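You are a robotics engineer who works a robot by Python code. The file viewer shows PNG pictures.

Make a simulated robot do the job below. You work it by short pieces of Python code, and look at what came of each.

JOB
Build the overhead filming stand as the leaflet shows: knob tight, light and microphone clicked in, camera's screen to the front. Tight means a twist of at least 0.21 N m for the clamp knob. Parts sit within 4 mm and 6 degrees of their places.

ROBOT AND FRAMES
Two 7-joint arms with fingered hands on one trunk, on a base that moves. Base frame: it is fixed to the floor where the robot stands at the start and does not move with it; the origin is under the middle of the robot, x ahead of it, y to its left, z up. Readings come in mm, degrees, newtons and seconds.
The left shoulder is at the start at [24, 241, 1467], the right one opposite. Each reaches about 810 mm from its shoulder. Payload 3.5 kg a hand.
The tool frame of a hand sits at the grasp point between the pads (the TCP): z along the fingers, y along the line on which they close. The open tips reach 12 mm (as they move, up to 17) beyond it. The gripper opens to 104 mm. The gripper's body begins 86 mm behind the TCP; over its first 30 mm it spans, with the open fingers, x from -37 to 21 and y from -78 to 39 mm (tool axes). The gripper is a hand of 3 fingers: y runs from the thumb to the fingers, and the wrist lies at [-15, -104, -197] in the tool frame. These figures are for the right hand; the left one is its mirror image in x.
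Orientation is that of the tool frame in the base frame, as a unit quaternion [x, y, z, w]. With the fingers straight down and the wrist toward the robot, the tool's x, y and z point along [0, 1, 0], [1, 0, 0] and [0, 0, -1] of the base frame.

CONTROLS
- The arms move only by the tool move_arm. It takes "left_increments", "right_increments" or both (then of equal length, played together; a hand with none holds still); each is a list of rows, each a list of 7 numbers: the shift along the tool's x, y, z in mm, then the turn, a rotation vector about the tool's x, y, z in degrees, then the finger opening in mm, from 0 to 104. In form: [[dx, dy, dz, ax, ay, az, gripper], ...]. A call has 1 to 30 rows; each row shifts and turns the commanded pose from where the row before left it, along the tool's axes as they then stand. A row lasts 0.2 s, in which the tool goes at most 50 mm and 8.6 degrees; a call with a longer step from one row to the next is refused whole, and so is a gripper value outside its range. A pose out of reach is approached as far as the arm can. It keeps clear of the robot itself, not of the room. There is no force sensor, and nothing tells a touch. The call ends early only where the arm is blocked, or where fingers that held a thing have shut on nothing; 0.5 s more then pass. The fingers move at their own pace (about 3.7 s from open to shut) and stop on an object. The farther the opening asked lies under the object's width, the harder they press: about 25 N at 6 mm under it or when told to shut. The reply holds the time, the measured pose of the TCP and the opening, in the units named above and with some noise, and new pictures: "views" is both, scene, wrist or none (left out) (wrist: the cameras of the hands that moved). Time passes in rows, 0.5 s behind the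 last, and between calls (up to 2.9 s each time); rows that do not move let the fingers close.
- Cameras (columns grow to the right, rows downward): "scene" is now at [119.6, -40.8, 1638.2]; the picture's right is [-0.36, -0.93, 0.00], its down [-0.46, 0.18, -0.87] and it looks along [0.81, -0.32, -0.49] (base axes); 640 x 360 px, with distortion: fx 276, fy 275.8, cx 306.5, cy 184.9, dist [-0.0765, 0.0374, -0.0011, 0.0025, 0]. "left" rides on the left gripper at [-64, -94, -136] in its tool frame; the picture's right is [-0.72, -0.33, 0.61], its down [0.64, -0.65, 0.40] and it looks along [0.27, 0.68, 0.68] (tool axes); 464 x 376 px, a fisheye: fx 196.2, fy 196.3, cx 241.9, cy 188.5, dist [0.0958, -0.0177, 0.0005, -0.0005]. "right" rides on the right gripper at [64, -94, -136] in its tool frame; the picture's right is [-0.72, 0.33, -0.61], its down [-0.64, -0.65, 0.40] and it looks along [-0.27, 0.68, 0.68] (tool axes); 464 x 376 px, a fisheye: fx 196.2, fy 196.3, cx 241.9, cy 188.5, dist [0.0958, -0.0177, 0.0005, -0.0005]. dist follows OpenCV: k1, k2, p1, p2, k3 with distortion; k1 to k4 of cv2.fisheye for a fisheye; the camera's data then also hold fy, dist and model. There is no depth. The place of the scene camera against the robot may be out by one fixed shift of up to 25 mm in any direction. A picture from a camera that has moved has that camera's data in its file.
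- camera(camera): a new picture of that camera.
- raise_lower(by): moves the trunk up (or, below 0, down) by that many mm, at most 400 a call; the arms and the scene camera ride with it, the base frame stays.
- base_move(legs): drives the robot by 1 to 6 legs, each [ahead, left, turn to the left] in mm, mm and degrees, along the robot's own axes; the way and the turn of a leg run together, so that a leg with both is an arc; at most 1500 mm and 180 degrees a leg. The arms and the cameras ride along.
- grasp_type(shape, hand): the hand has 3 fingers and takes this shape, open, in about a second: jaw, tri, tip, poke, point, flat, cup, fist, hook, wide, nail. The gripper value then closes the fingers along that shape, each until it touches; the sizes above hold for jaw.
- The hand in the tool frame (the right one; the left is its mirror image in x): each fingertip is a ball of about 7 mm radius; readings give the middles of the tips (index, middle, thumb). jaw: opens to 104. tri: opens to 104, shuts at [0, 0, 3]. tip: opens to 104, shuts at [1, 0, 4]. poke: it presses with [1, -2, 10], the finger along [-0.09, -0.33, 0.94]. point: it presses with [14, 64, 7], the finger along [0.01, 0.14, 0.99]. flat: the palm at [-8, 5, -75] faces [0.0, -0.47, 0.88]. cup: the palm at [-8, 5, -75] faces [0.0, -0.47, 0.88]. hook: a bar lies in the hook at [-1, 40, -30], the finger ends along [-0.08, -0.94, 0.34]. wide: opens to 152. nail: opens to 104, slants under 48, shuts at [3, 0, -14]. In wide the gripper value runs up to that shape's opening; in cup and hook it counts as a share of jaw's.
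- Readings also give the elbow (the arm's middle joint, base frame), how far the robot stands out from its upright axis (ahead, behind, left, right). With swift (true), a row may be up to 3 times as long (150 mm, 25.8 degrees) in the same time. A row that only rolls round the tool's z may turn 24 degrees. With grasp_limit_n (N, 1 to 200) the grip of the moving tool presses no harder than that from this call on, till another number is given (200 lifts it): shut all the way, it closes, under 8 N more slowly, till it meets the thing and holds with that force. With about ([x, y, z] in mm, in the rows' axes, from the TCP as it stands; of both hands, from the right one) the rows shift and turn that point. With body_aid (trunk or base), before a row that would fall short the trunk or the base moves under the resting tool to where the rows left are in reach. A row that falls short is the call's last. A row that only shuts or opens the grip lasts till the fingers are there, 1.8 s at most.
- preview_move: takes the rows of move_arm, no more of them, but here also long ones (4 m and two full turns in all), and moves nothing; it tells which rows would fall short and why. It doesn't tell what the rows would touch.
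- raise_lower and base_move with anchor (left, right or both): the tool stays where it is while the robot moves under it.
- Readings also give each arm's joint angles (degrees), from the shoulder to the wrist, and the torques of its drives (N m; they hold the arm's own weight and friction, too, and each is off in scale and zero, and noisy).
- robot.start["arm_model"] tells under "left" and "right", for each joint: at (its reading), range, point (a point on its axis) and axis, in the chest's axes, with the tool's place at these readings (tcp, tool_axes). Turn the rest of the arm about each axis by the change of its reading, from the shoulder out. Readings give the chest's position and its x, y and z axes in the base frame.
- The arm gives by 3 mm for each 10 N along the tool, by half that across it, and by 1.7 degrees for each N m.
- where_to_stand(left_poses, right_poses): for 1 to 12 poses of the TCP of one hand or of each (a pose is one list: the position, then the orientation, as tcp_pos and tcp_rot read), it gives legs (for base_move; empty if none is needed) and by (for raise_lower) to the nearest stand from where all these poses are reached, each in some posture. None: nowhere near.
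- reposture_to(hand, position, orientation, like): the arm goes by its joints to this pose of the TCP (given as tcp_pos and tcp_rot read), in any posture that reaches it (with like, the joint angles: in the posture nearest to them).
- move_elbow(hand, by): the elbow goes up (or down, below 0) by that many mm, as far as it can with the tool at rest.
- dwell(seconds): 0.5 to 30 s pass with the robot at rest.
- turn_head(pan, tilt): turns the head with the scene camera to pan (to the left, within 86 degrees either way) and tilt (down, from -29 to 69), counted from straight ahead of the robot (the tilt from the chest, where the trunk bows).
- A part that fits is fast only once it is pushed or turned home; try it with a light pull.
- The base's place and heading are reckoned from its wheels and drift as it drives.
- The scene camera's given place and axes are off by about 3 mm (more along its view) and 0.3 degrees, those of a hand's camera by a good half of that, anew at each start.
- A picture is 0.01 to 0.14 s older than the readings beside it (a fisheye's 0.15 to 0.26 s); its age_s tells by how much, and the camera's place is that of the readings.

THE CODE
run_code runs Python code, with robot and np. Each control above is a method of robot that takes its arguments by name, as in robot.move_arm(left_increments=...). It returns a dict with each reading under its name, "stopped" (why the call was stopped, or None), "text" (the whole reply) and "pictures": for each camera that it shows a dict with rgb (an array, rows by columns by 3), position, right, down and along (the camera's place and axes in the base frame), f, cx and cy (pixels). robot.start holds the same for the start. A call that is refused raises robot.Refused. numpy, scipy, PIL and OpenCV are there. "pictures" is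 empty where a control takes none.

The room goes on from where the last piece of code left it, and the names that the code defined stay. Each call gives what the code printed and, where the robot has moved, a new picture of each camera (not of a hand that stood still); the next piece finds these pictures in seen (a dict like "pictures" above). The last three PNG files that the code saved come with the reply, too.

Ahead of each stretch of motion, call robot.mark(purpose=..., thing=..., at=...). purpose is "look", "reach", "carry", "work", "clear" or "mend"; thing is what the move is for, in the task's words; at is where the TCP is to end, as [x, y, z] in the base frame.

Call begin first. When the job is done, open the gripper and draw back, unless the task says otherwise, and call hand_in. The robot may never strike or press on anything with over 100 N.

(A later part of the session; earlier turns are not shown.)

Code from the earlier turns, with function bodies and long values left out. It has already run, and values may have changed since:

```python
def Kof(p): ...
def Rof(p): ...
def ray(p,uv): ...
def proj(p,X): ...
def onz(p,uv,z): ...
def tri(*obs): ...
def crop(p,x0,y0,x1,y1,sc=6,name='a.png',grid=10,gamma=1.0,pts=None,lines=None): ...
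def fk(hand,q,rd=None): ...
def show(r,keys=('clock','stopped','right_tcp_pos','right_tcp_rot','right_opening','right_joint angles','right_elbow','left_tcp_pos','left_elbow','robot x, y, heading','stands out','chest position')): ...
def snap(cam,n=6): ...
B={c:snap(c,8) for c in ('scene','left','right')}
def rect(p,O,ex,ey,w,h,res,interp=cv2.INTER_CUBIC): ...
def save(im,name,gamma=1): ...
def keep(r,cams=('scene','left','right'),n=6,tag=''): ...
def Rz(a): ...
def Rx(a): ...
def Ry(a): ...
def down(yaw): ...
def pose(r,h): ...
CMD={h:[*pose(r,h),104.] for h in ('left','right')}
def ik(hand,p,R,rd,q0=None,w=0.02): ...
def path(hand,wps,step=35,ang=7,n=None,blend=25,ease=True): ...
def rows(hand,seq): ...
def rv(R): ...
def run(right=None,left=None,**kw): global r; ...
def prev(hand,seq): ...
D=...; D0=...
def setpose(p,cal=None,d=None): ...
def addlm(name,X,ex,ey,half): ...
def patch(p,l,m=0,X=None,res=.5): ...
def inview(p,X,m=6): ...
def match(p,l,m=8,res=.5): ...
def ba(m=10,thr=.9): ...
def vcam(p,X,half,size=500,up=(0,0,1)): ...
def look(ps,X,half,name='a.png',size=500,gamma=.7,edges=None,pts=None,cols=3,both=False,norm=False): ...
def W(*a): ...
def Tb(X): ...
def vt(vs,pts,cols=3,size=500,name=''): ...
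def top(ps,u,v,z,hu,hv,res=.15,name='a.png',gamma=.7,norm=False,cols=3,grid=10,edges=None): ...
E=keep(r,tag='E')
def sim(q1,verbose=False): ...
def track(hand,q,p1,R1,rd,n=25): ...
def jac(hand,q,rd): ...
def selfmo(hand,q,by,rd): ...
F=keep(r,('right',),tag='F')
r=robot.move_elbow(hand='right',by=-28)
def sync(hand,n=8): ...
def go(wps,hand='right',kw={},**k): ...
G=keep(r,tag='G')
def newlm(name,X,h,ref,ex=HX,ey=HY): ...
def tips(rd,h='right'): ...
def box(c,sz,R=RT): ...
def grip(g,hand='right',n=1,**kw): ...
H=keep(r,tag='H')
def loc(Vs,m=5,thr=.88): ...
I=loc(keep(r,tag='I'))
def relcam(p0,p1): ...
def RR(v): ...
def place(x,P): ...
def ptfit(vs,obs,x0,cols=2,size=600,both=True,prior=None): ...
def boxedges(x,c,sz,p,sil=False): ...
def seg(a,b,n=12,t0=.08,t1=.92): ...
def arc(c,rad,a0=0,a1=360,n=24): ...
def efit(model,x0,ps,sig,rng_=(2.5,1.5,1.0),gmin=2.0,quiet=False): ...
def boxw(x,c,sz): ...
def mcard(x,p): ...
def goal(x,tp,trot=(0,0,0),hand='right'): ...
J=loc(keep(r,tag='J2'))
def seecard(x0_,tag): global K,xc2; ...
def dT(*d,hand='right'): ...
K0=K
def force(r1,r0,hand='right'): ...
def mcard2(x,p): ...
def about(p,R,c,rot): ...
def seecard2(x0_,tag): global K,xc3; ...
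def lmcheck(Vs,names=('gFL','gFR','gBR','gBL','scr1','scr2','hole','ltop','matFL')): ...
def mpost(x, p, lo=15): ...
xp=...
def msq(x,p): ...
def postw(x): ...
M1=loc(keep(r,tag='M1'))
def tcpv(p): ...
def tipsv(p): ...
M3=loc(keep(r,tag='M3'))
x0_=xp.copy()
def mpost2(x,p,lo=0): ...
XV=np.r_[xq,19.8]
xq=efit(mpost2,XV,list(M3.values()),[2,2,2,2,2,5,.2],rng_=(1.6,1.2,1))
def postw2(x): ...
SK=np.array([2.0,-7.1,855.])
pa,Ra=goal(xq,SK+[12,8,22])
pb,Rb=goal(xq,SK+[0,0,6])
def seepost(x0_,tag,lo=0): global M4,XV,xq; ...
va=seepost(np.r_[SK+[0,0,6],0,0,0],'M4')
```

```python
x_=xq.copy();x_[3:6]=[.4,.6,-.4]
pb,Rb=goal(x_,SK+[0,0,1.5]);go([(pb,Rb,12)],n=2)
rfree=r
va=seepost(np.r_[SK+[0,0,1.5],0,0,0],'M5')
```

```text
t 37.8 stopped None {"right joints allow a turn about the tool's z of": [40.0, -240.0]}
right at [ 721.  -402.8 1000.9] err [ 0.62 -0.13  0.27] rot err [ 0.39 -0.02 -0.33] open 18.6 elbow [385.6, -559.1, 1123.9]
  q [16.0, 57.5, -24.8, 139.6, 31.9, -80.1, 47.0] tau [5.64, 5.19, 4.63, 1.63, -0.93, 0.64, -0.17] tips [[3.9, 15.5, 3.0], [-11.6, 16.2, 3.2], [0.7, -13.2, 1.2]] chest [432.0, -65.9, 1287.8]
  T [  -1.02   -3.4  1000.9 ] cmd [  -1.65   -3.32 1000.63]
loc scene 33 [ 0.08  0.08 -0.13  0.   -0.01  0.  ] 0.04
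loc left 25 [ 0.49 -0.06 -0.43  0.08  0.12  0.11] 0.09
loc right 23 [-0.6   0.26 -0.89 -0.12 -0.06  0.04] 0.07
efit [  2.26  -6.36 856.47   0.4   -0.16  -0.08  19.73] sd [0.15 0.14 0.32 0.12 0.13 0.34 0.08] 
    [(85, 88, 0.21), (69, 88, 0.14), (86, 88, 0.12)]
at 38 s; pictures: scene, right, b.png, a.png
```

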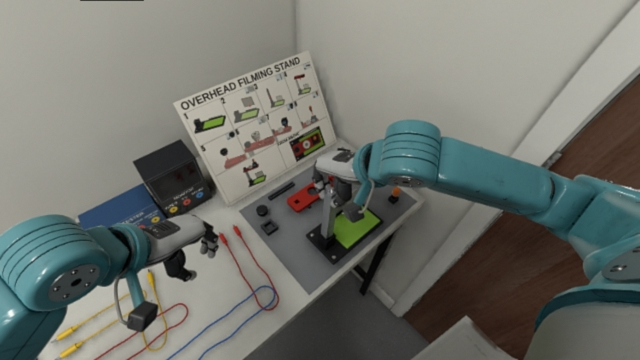

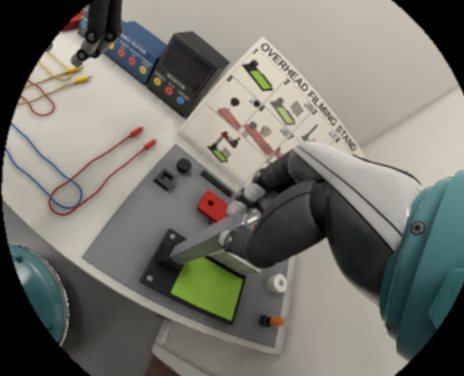

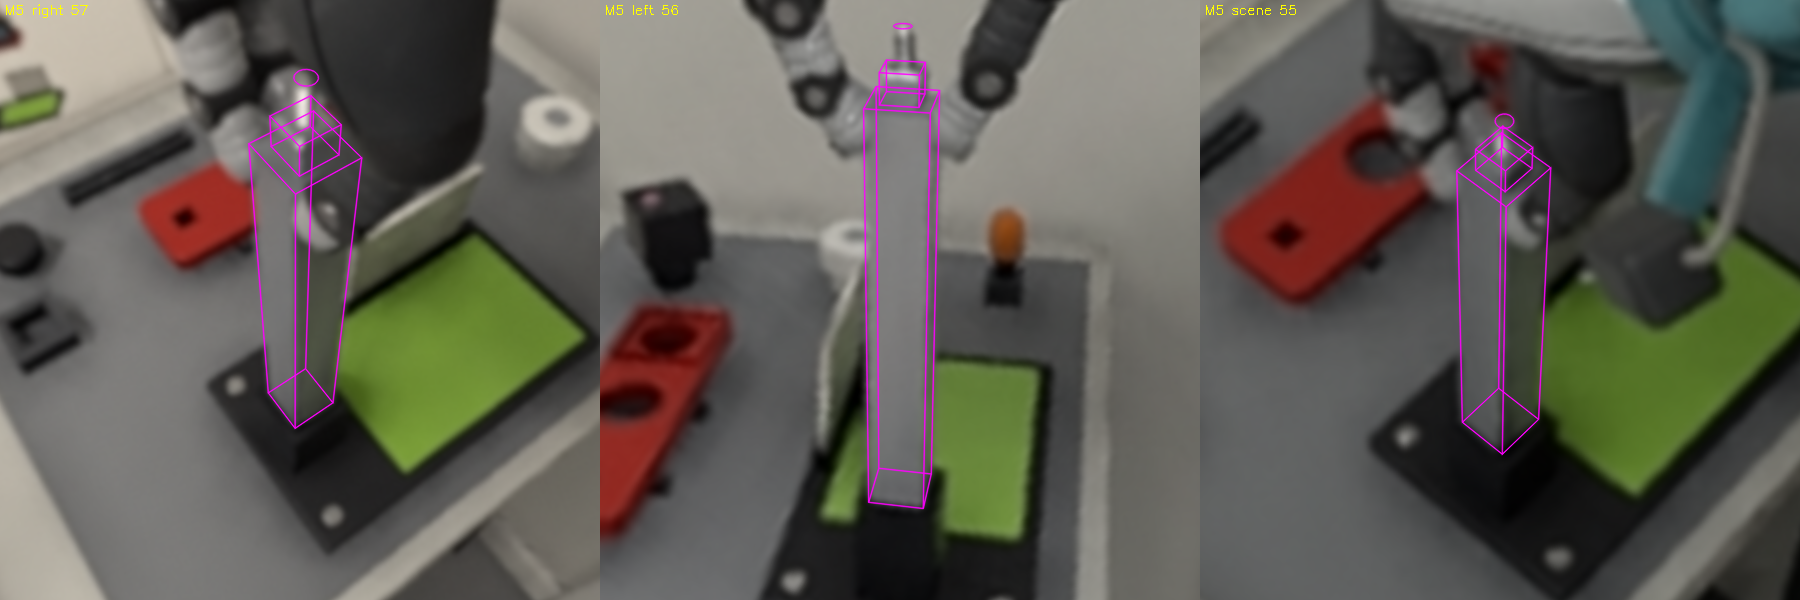

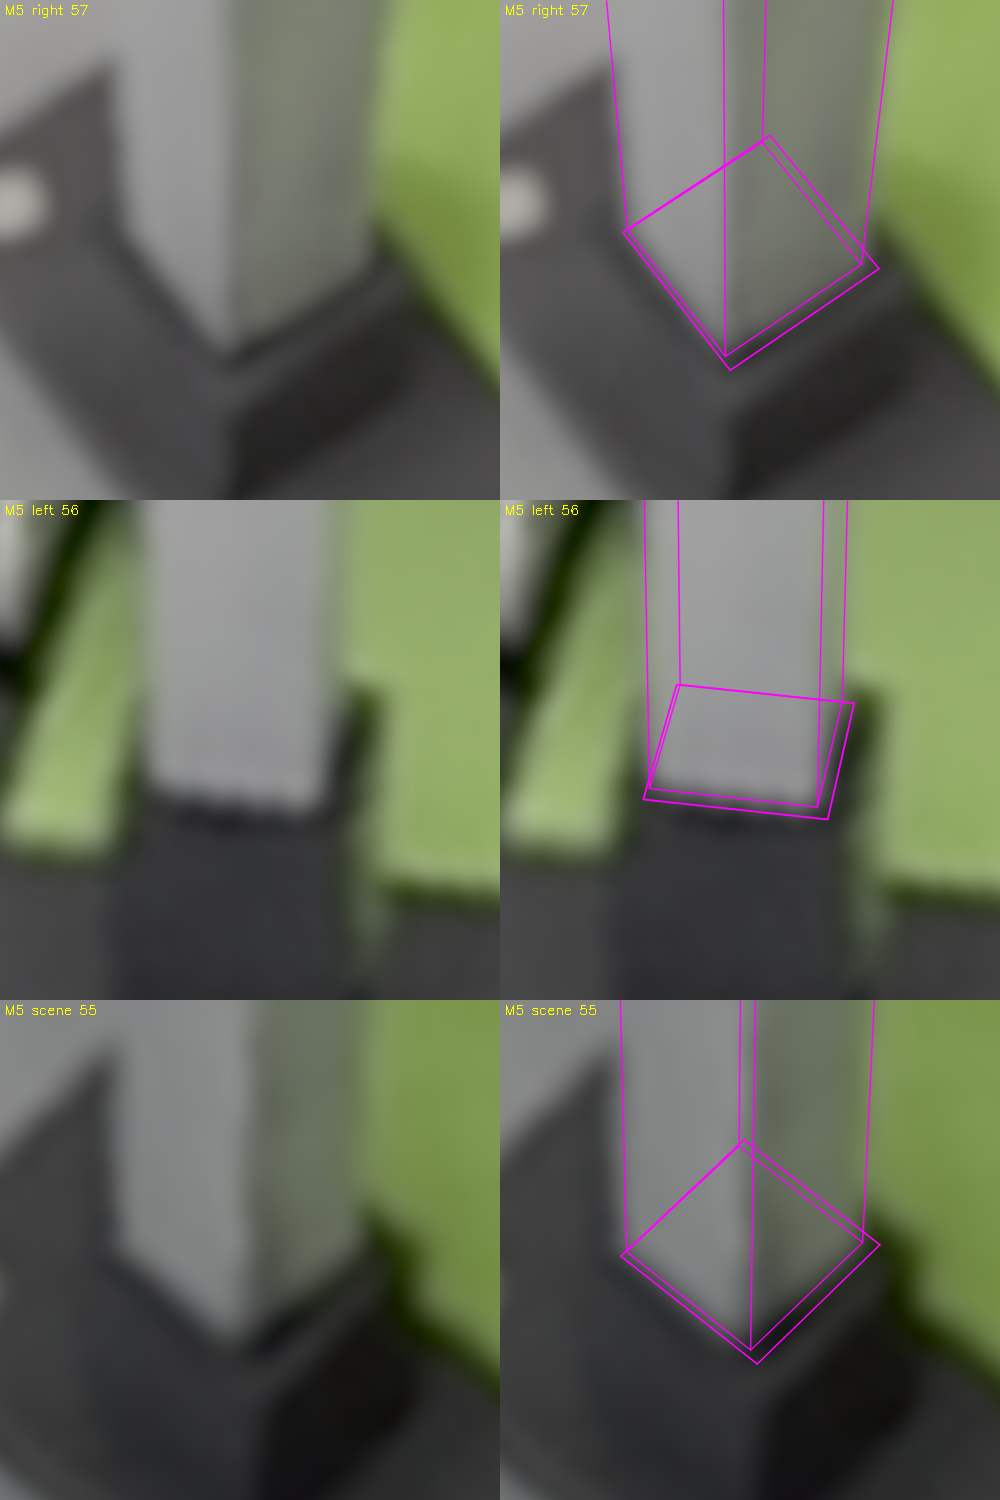

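```python
go([(dT(-.3,-.9,-1.2),None,12),(dT(-.3,-.9,-8),None,12)],step=2.0,ease=False,blend=0)
Fh=force(r,rfree);print('F',Fh)
va=seepost(np.r_[SK+[0,0,-6.5],0,0,0],'M6',lo=10)
```

```text
t 39.2 stopped None {"right joints allow a turn about the tool's z of": [40.0, -240.0]}
right at [ 721.9 -402.9  997.8] err [1.9  0.64 5.17] rot err [-0.2  -0.23 -0.1 ] open 18.9 elbow [384.5, -563.2, 1124.5]
  q [15.1, 57.6, -25.0, 139.3, 30.7, -79.2, 46.8] tau [3.15, 5.43, 1.55, 0.88, -0.24, -0.29, -0.17] tips [[3.9, 15.5, 3.0], [-11.6, 16.2, 3.2], [-0.4, -13.2, 0.2]] chest [431.7, -65.4, 1287.9]
  T [ -0.12  -3.42 997.8 ] cmd [ -1.95  -4.22 992.63]
F [ 3.19 -0.34  5.86]
loc scene 33 [ 0.05  0.06 -0.05 -0.01 -0.01  0.  ] 0.04
loc left 25 [ 0.56 -0.12 -0.69  0.11  0.11  0.11] 0.08
loc right 23 [ 0.3   1.11 -0.71 -0.09  0.09  0.04] 0.09
efit [  2.04  -6.81 848.5    0.58   0.08  -0.45  19.69] sd [0.21 0.23 2.   0.16 0.16 0.33 0.08] 
    [(68, 72, 0.1), (57, 72, 0.14), (72, 72, 0.16)]
at 39 s; pictures: scene, right, b.png, a.png
```

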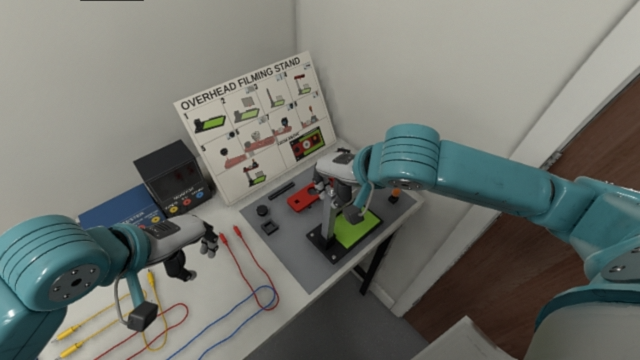

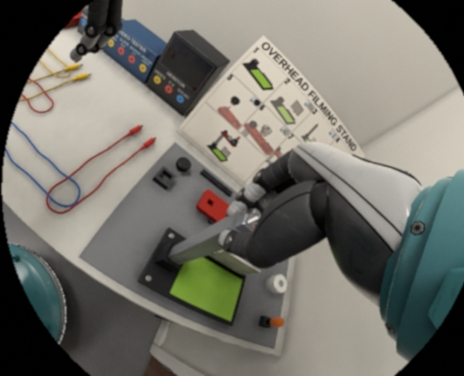

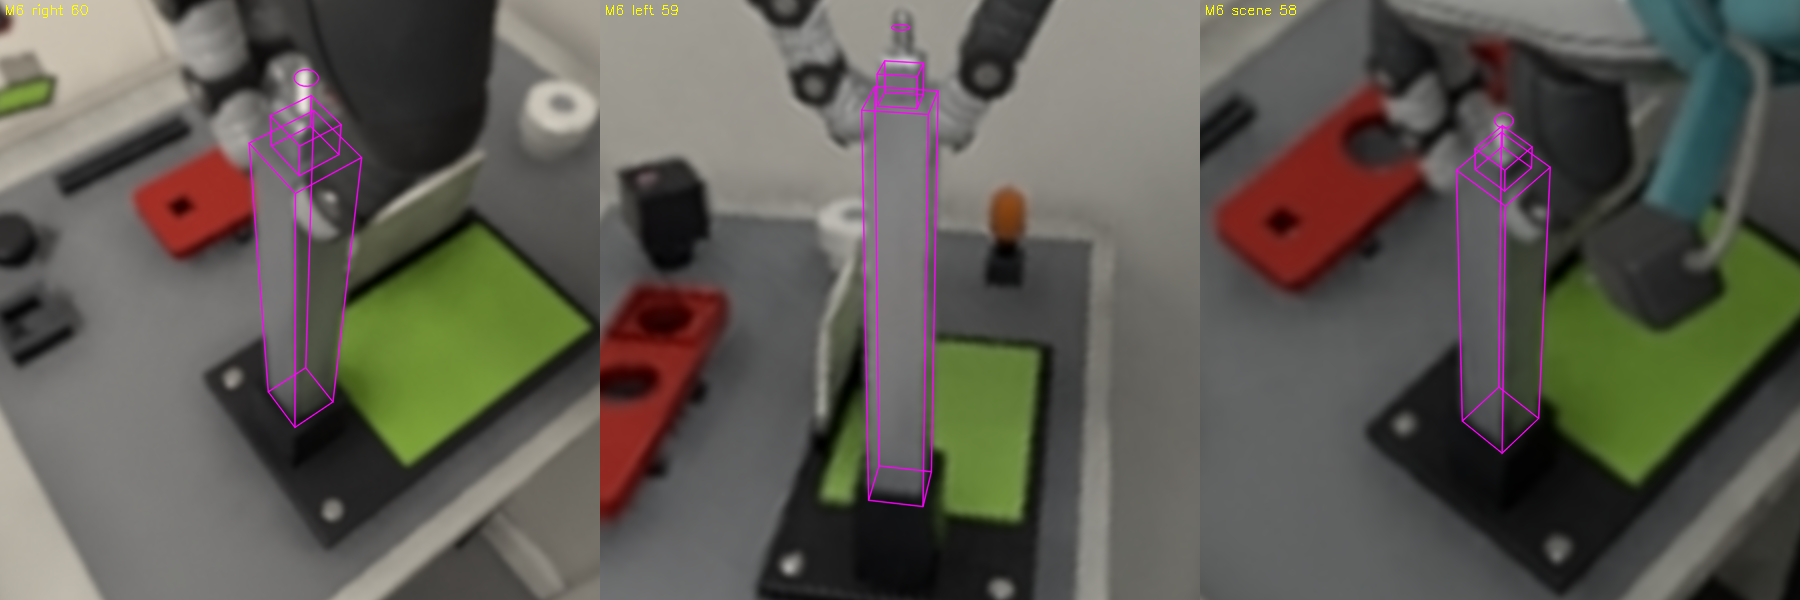

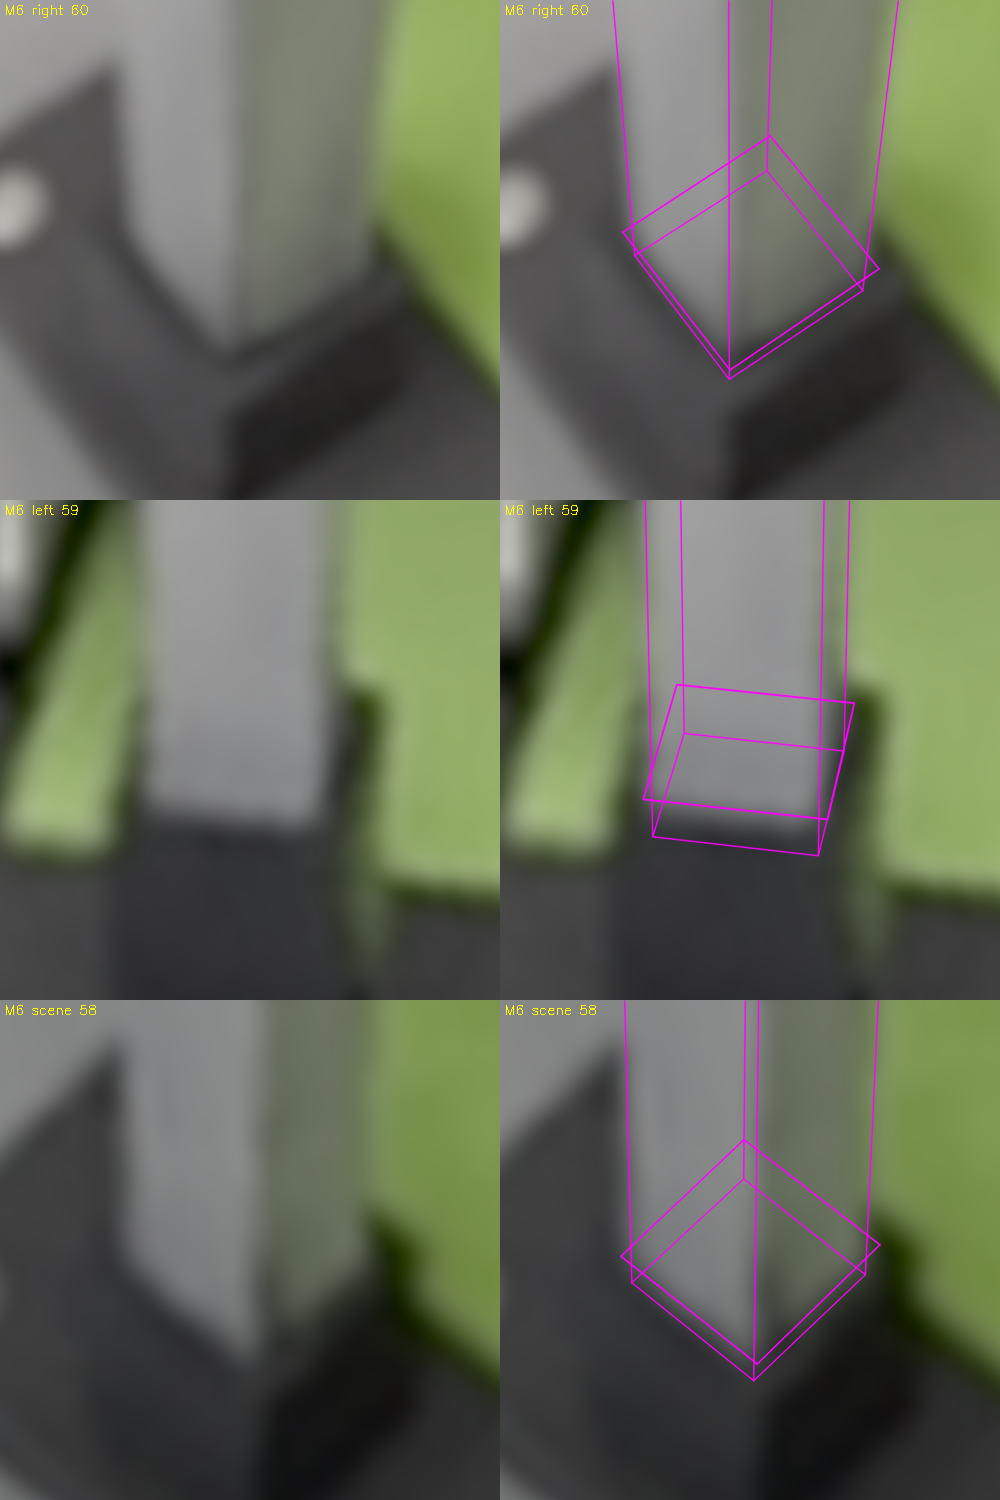

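```python
def msock(x,p):
    o=[]
    for (ax,sa,sb),e in boxedges(XS,[0,0,-20],[30,30,40],p).items():
        e=e*[x[6]/30,x[7]/30,1]
        if ax==2 or e[0,2]==0:o.append(seg(e[0],e[1],12,.12,.88))
    return np.vstack(o)
XS=np.array([2,-7,854,0,0,0,30,30.])
SV=[I['right'],J['right'],K0['right'],K['right'],D['right'],D['left'],B['left'],F['right'],B['right'],E['right'],M3['right'],M1['right']]
xo=efit(msock,XS,SV[:10],[2,2,2,.01,.01,2,2,2],rng_=(1.6,1.2,1))
top([I['right'],K['right'],D['right'],E['right'],F['right'],B['left'],K['left'],D0['right']],2,-7,xo[2],20,20,.1,'a.png',norm=65,cols=4,grid=5)
top([M4['right'],M4['left'],M4['scene']],2,-7,xo[2],20,20,.08,'b.png',gamma=.5,grid=5)
```

```text
efit [  2.08  -7.29 854.6   -0.    -0.    -0.09  30.51  30.32] sd [0.03 0.02 0.08 0.01 0.01 0.08 0.05 0.04] 
    [(79, 84, 0.15), (75, 84, 0.2), (82, 84, 0.18), (81, 84, 0.15), (67, 72, 0.2), (67, 84, 0.2), (78, 84, 0.15), (80, 84, 0.2), (75, 84, 0.35), (67, 84, 0.25)]
at 39 s; pictures: a.png, b.png
```

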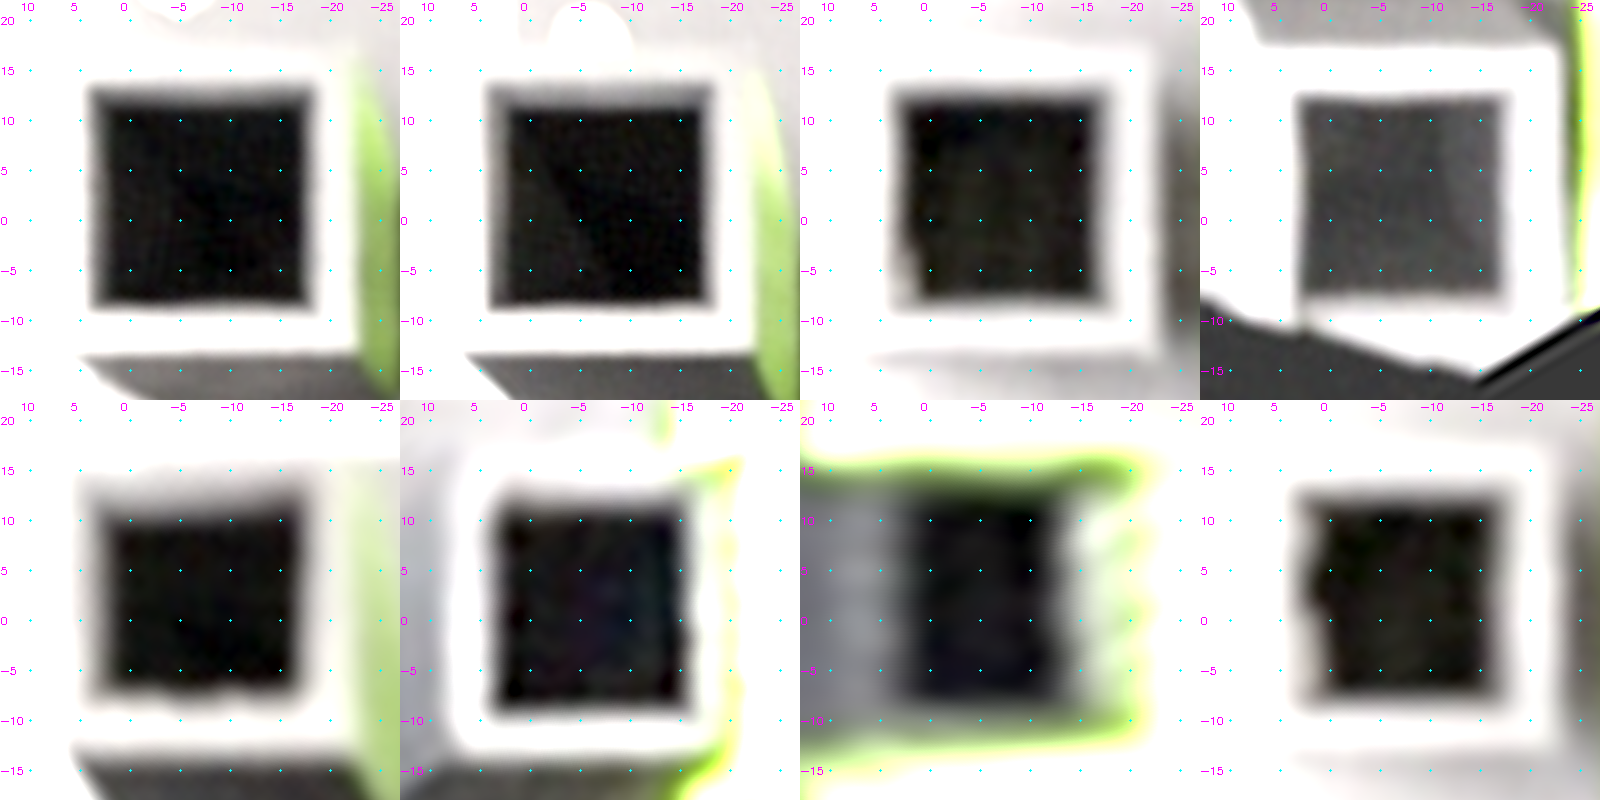

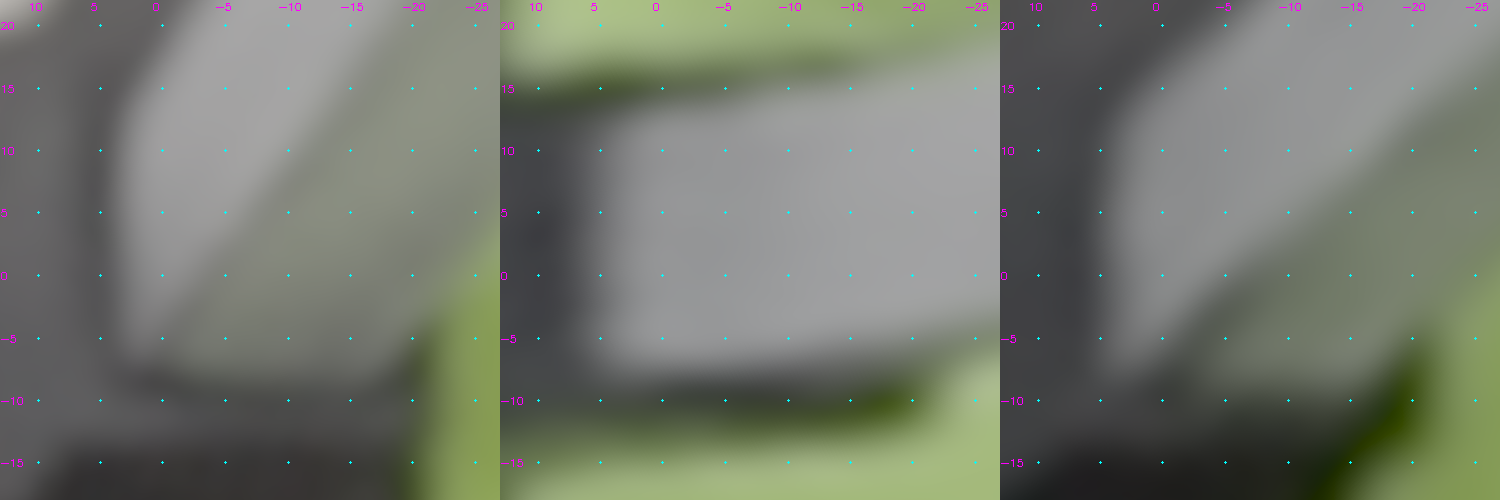

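```python
SK=np.array([2.08,-7.29,854.6])
robot.mark(purpose='work',thing='post',at=W(-1,-4,956).tolist())
p1,R1=about(dT(.2,-1.0,4.3),CMD['right'][1],SK,[-.45,0,.3])
go([(p1,R1,12),(p1+[0,0,-3.5],R1,12)],step=1.6,ease=False,blend=0)
print('F',force(r,rfree))
va=seepost(np.r_[SK+[0,0,-5],0,0,0],'M7',lo=10)
```

```text
t 40.4 stopped None {"right joints allow a turn about the tool's z of": [40.0, -240.0]}
right at [ 720.7 -403.5  991.6] err [ 0.5  -0.04 -1.81] rot err [0.03 0.16 0.08] open 18.7 elbow [381.4, -556.8, 1123.3]
  q [14.7, 57.9, -25.3, 138.9, 30.7, -78.5, 46.1] tau [4.54, 6.04, 5.01, 1.84, -0.9, 0.46, -0.15] tips [[3.9, 15.5, 3.0], [-11.6, 16.2, 3.2], [-0.4, -13.2, 0.2]] chest [432.2, -65.9, 1287.8]
  T [ -1.26  -4.12 991.6 ] cmd [ -1.76  -4.12 993.41]
F [ 3.77  1.58 -1.42]
loc scene 33 [ 0.05  0.07  0.03 -0.   -0.01  0.  ] 0.04
loc left 25 [ 0.61 -0.06 -0.67  0.1   0.12  0.11] 0.08
loc right 23 [ 0.34  0.36  0.09 -0.16  0.09  0.11] 0.07
efit [  2.14  -6.81 849.59   0.92  -0.24   0.96  19.75] sd [0.24 0.25 2.   0.18 0.17 0.33 0.08] 
    [(69, 72, 0.15), (56, 72, 0.22), (70, 72, 0.11)]
at 40 s; pictures: scene, right, b.png, a.png
```

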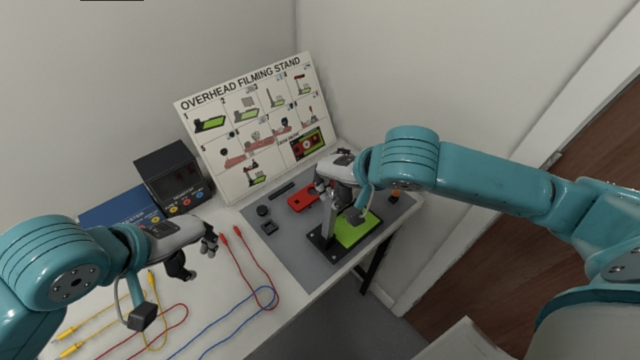

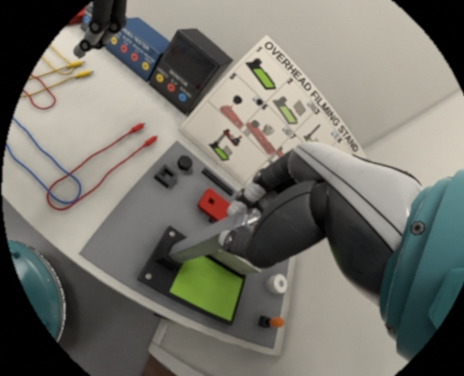

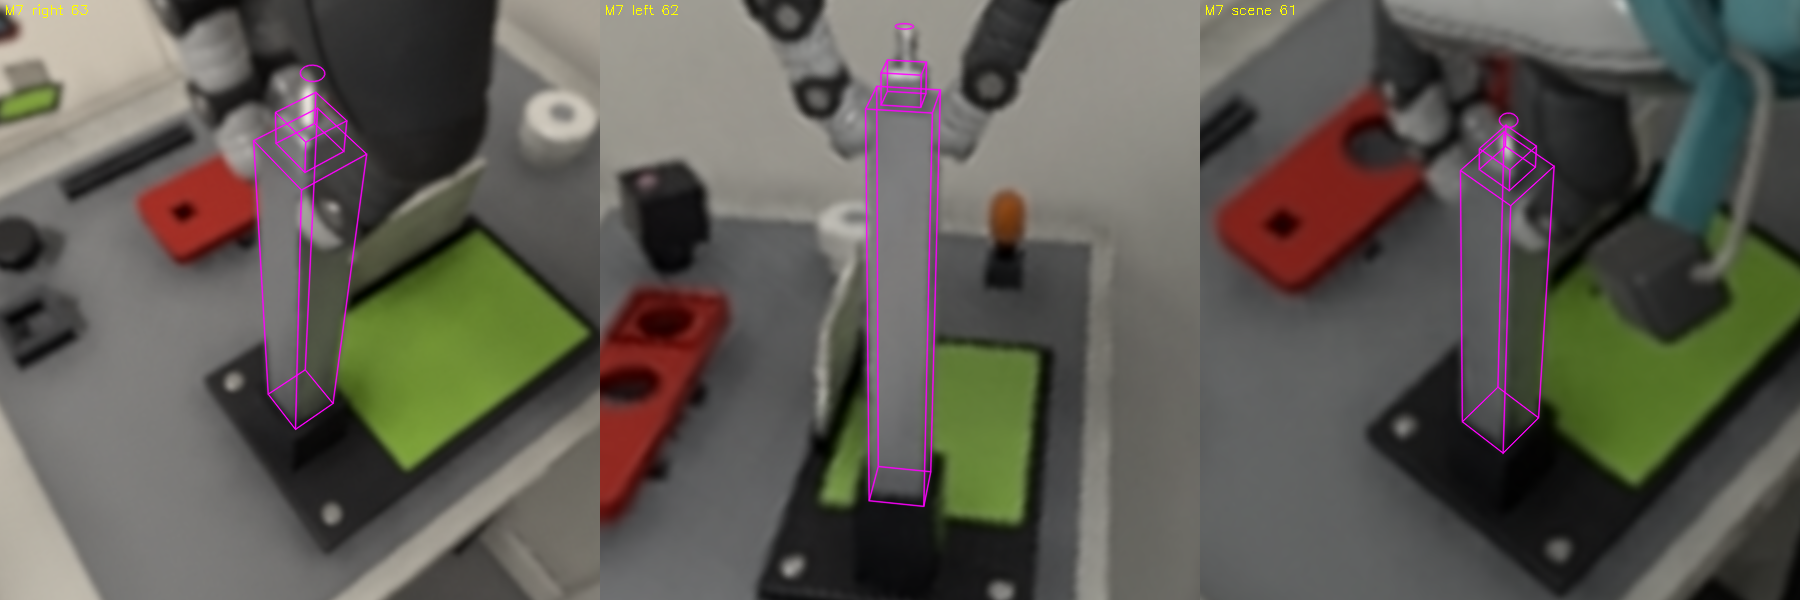

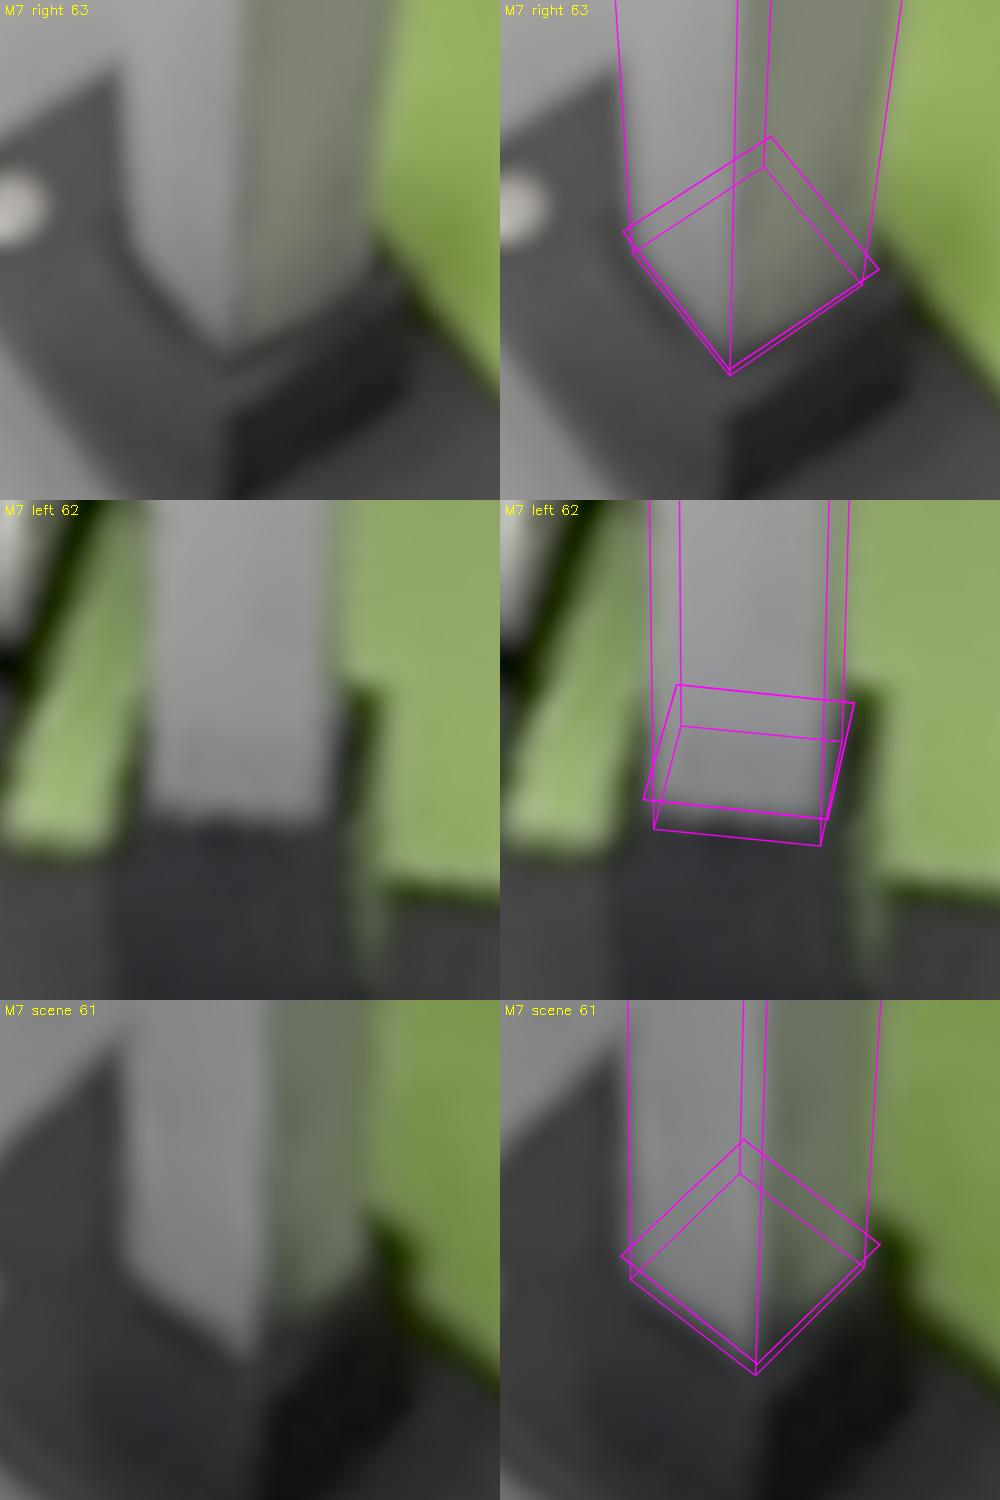

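```python
go([(dT(.4,1.7,-4),None,12),(dT(.4,1.7,-20),None,12)],step=4,ease=False,blend=0)
print('F',force(r,rfree))
if pose(r,'right')[0][2]-CMD['right'][0][2]<3:
    go([(dT(0,0,-20),None,12)],step=4,ease=False,blend=0);print('F',force(r,rfree))
zb=848.5+pose(r,'right')[0][2]-991.6
va=seepost(np.r_[SK[:2],zb,0,0,0],'M8',lo=858-zb)
```

```text
t 41.9 stopped None {"right joints allow a turn about the tool's z of": [40.0, -240.0]}
right at [ 721.3 -401.8  971.7] err [ 0.56 -0.   -1.71] rot err [0.03 0.16 0.08] open 18.7 elbow [378.7, -550.2, 1115.3]
  q [12.6, 56.5, -27.0, 137.2, 27.0, -76.1, 46.0] tau [4.1, 5.15, 4.13, 1.95, -0.71, 0.44, -0.07] tips [[3.9, 15.5, 3.0], [-11.6, 16.2, 3.2], [-0.4, -13.2, 0.2]] chest [432.1, -65.8, 1287.8]
  T [ -0.8   -2.38 971.7 ] cmd [ -1.36  -2.42 973.41]
F [ 3.02 -0.38  0.38]
t 43.1 stopped None {"right joints allow a turn about the tool's z of": [50.0, -240.0]}
right at [ 722.4 -401.   956.7] err [1.66 0.8  3.29] rot err [-0.16 -0.15  0.16] open 18.7 elbow [375.7, -550.7, 1114.7]
  q [10.7, 55.9, -27.9, 135.3, 24.4, -73.2, 45.7] tau [1.67, 5.09, 1.19, 0.36, 0.41, -0.23, -0.21] tips [[3.9, 15.5, 3.0], [-11.6, 16.2, 3.2], [-0.4, -13.2, 0.2]] chest [431.5, -65.2, 1288.7]
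  T [  0.22  -1.49 956.7 ] cmd [ -1.36  -2.42 953.41]
F [ 4.04 -1.14  7.65]
loc scene 33 [ 0.04  0.04  0.05 -0.01 -0.01 -0.  ] 0.04
loc left 25 [ 0.31 -0.12 -0.07  0.06  0.15  0.1 ] 0.08
loc right 25 [ 0.11  0.3  -0.3  -0.12 -0.14 -0.07] 0.1
efit [  2.04  -6.64 813.6    0.22   0.05   1.38  19.74] sd [0.43 0.39 2.   0.25 0.27 0.32 0.07] 
    [(66, 72, 0.18), (53, 72, 0.15), (65, 72, 0.05)]
at 43 s; pictures: scene, right, b.png, a.png
```

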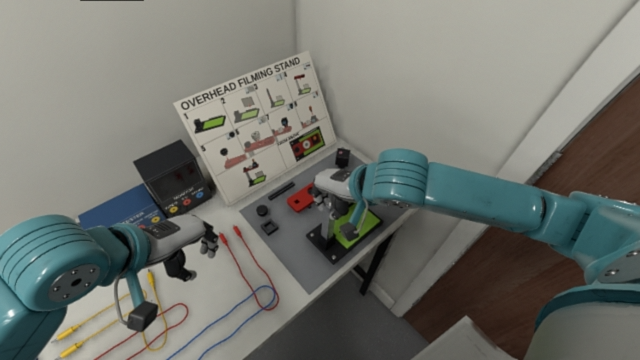

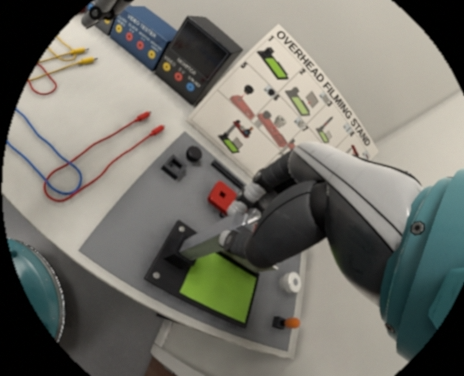

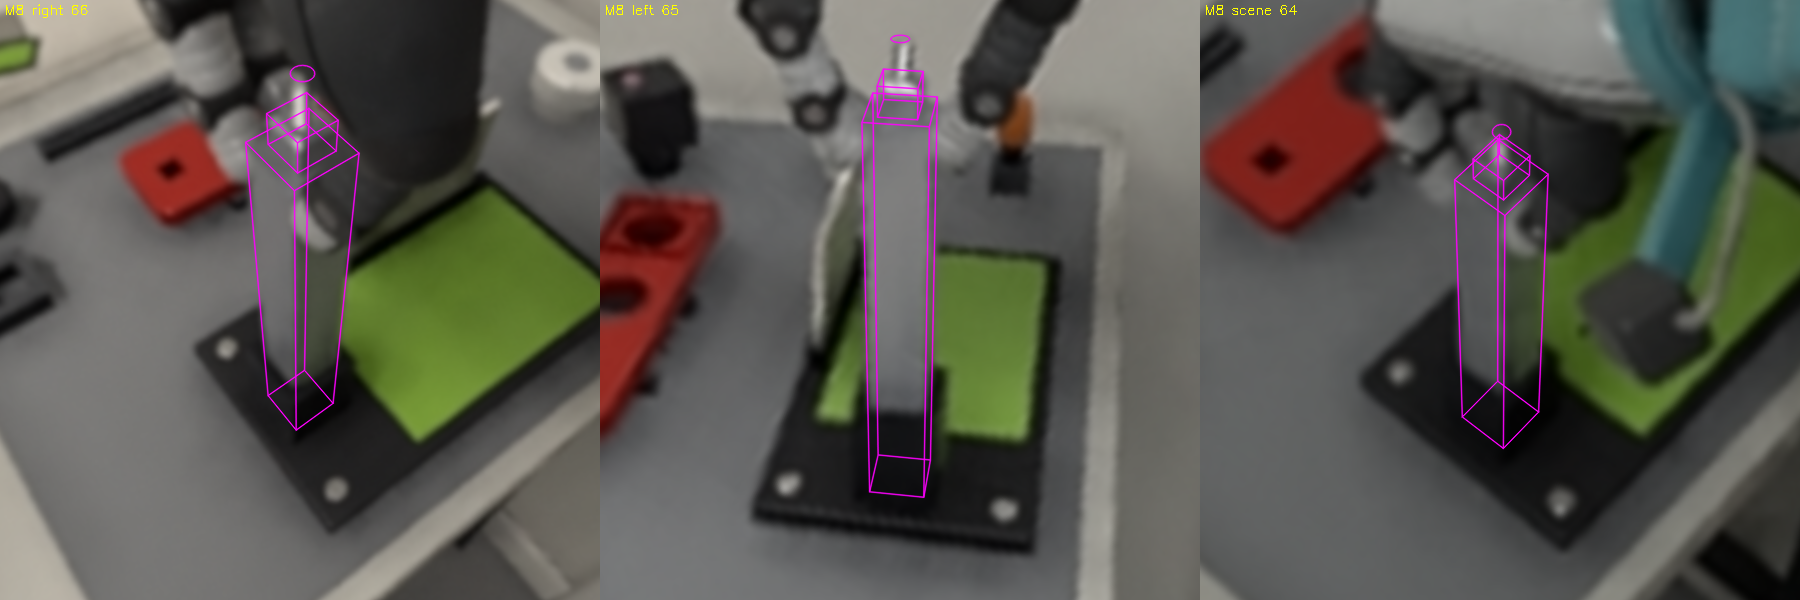

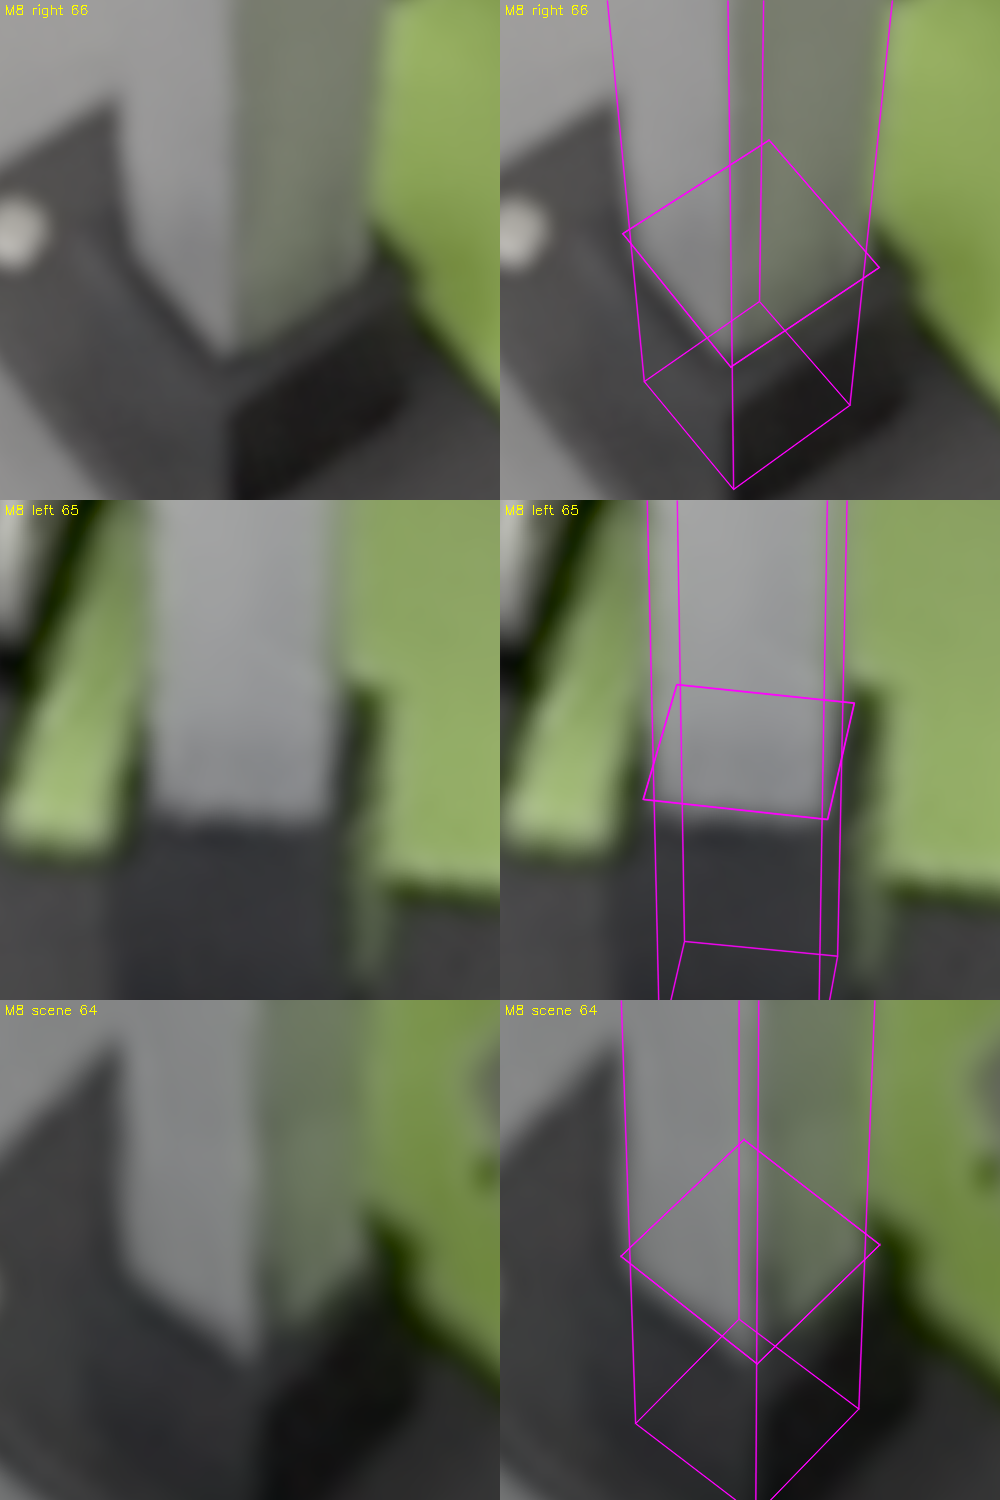

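```python
top([G['right'],H['right'],I['right'],F['right']],140,-88,824,42,95,.22,'a.png',cols=2,gamma=.8)
va=look([G['right'],H['right'],K['right'],F['right'],B['left'],D['left']],W(140,-30,820),42,'b.png',gamma=.8)
vb=look([G['right'],H['right'],K['right'],F['right'],M4['scene'],D['left']],W(184,64,812),24,'c.png',gamma=.6)
```

```text
at 43 s; pictures: a.png, b.png, c.png
```

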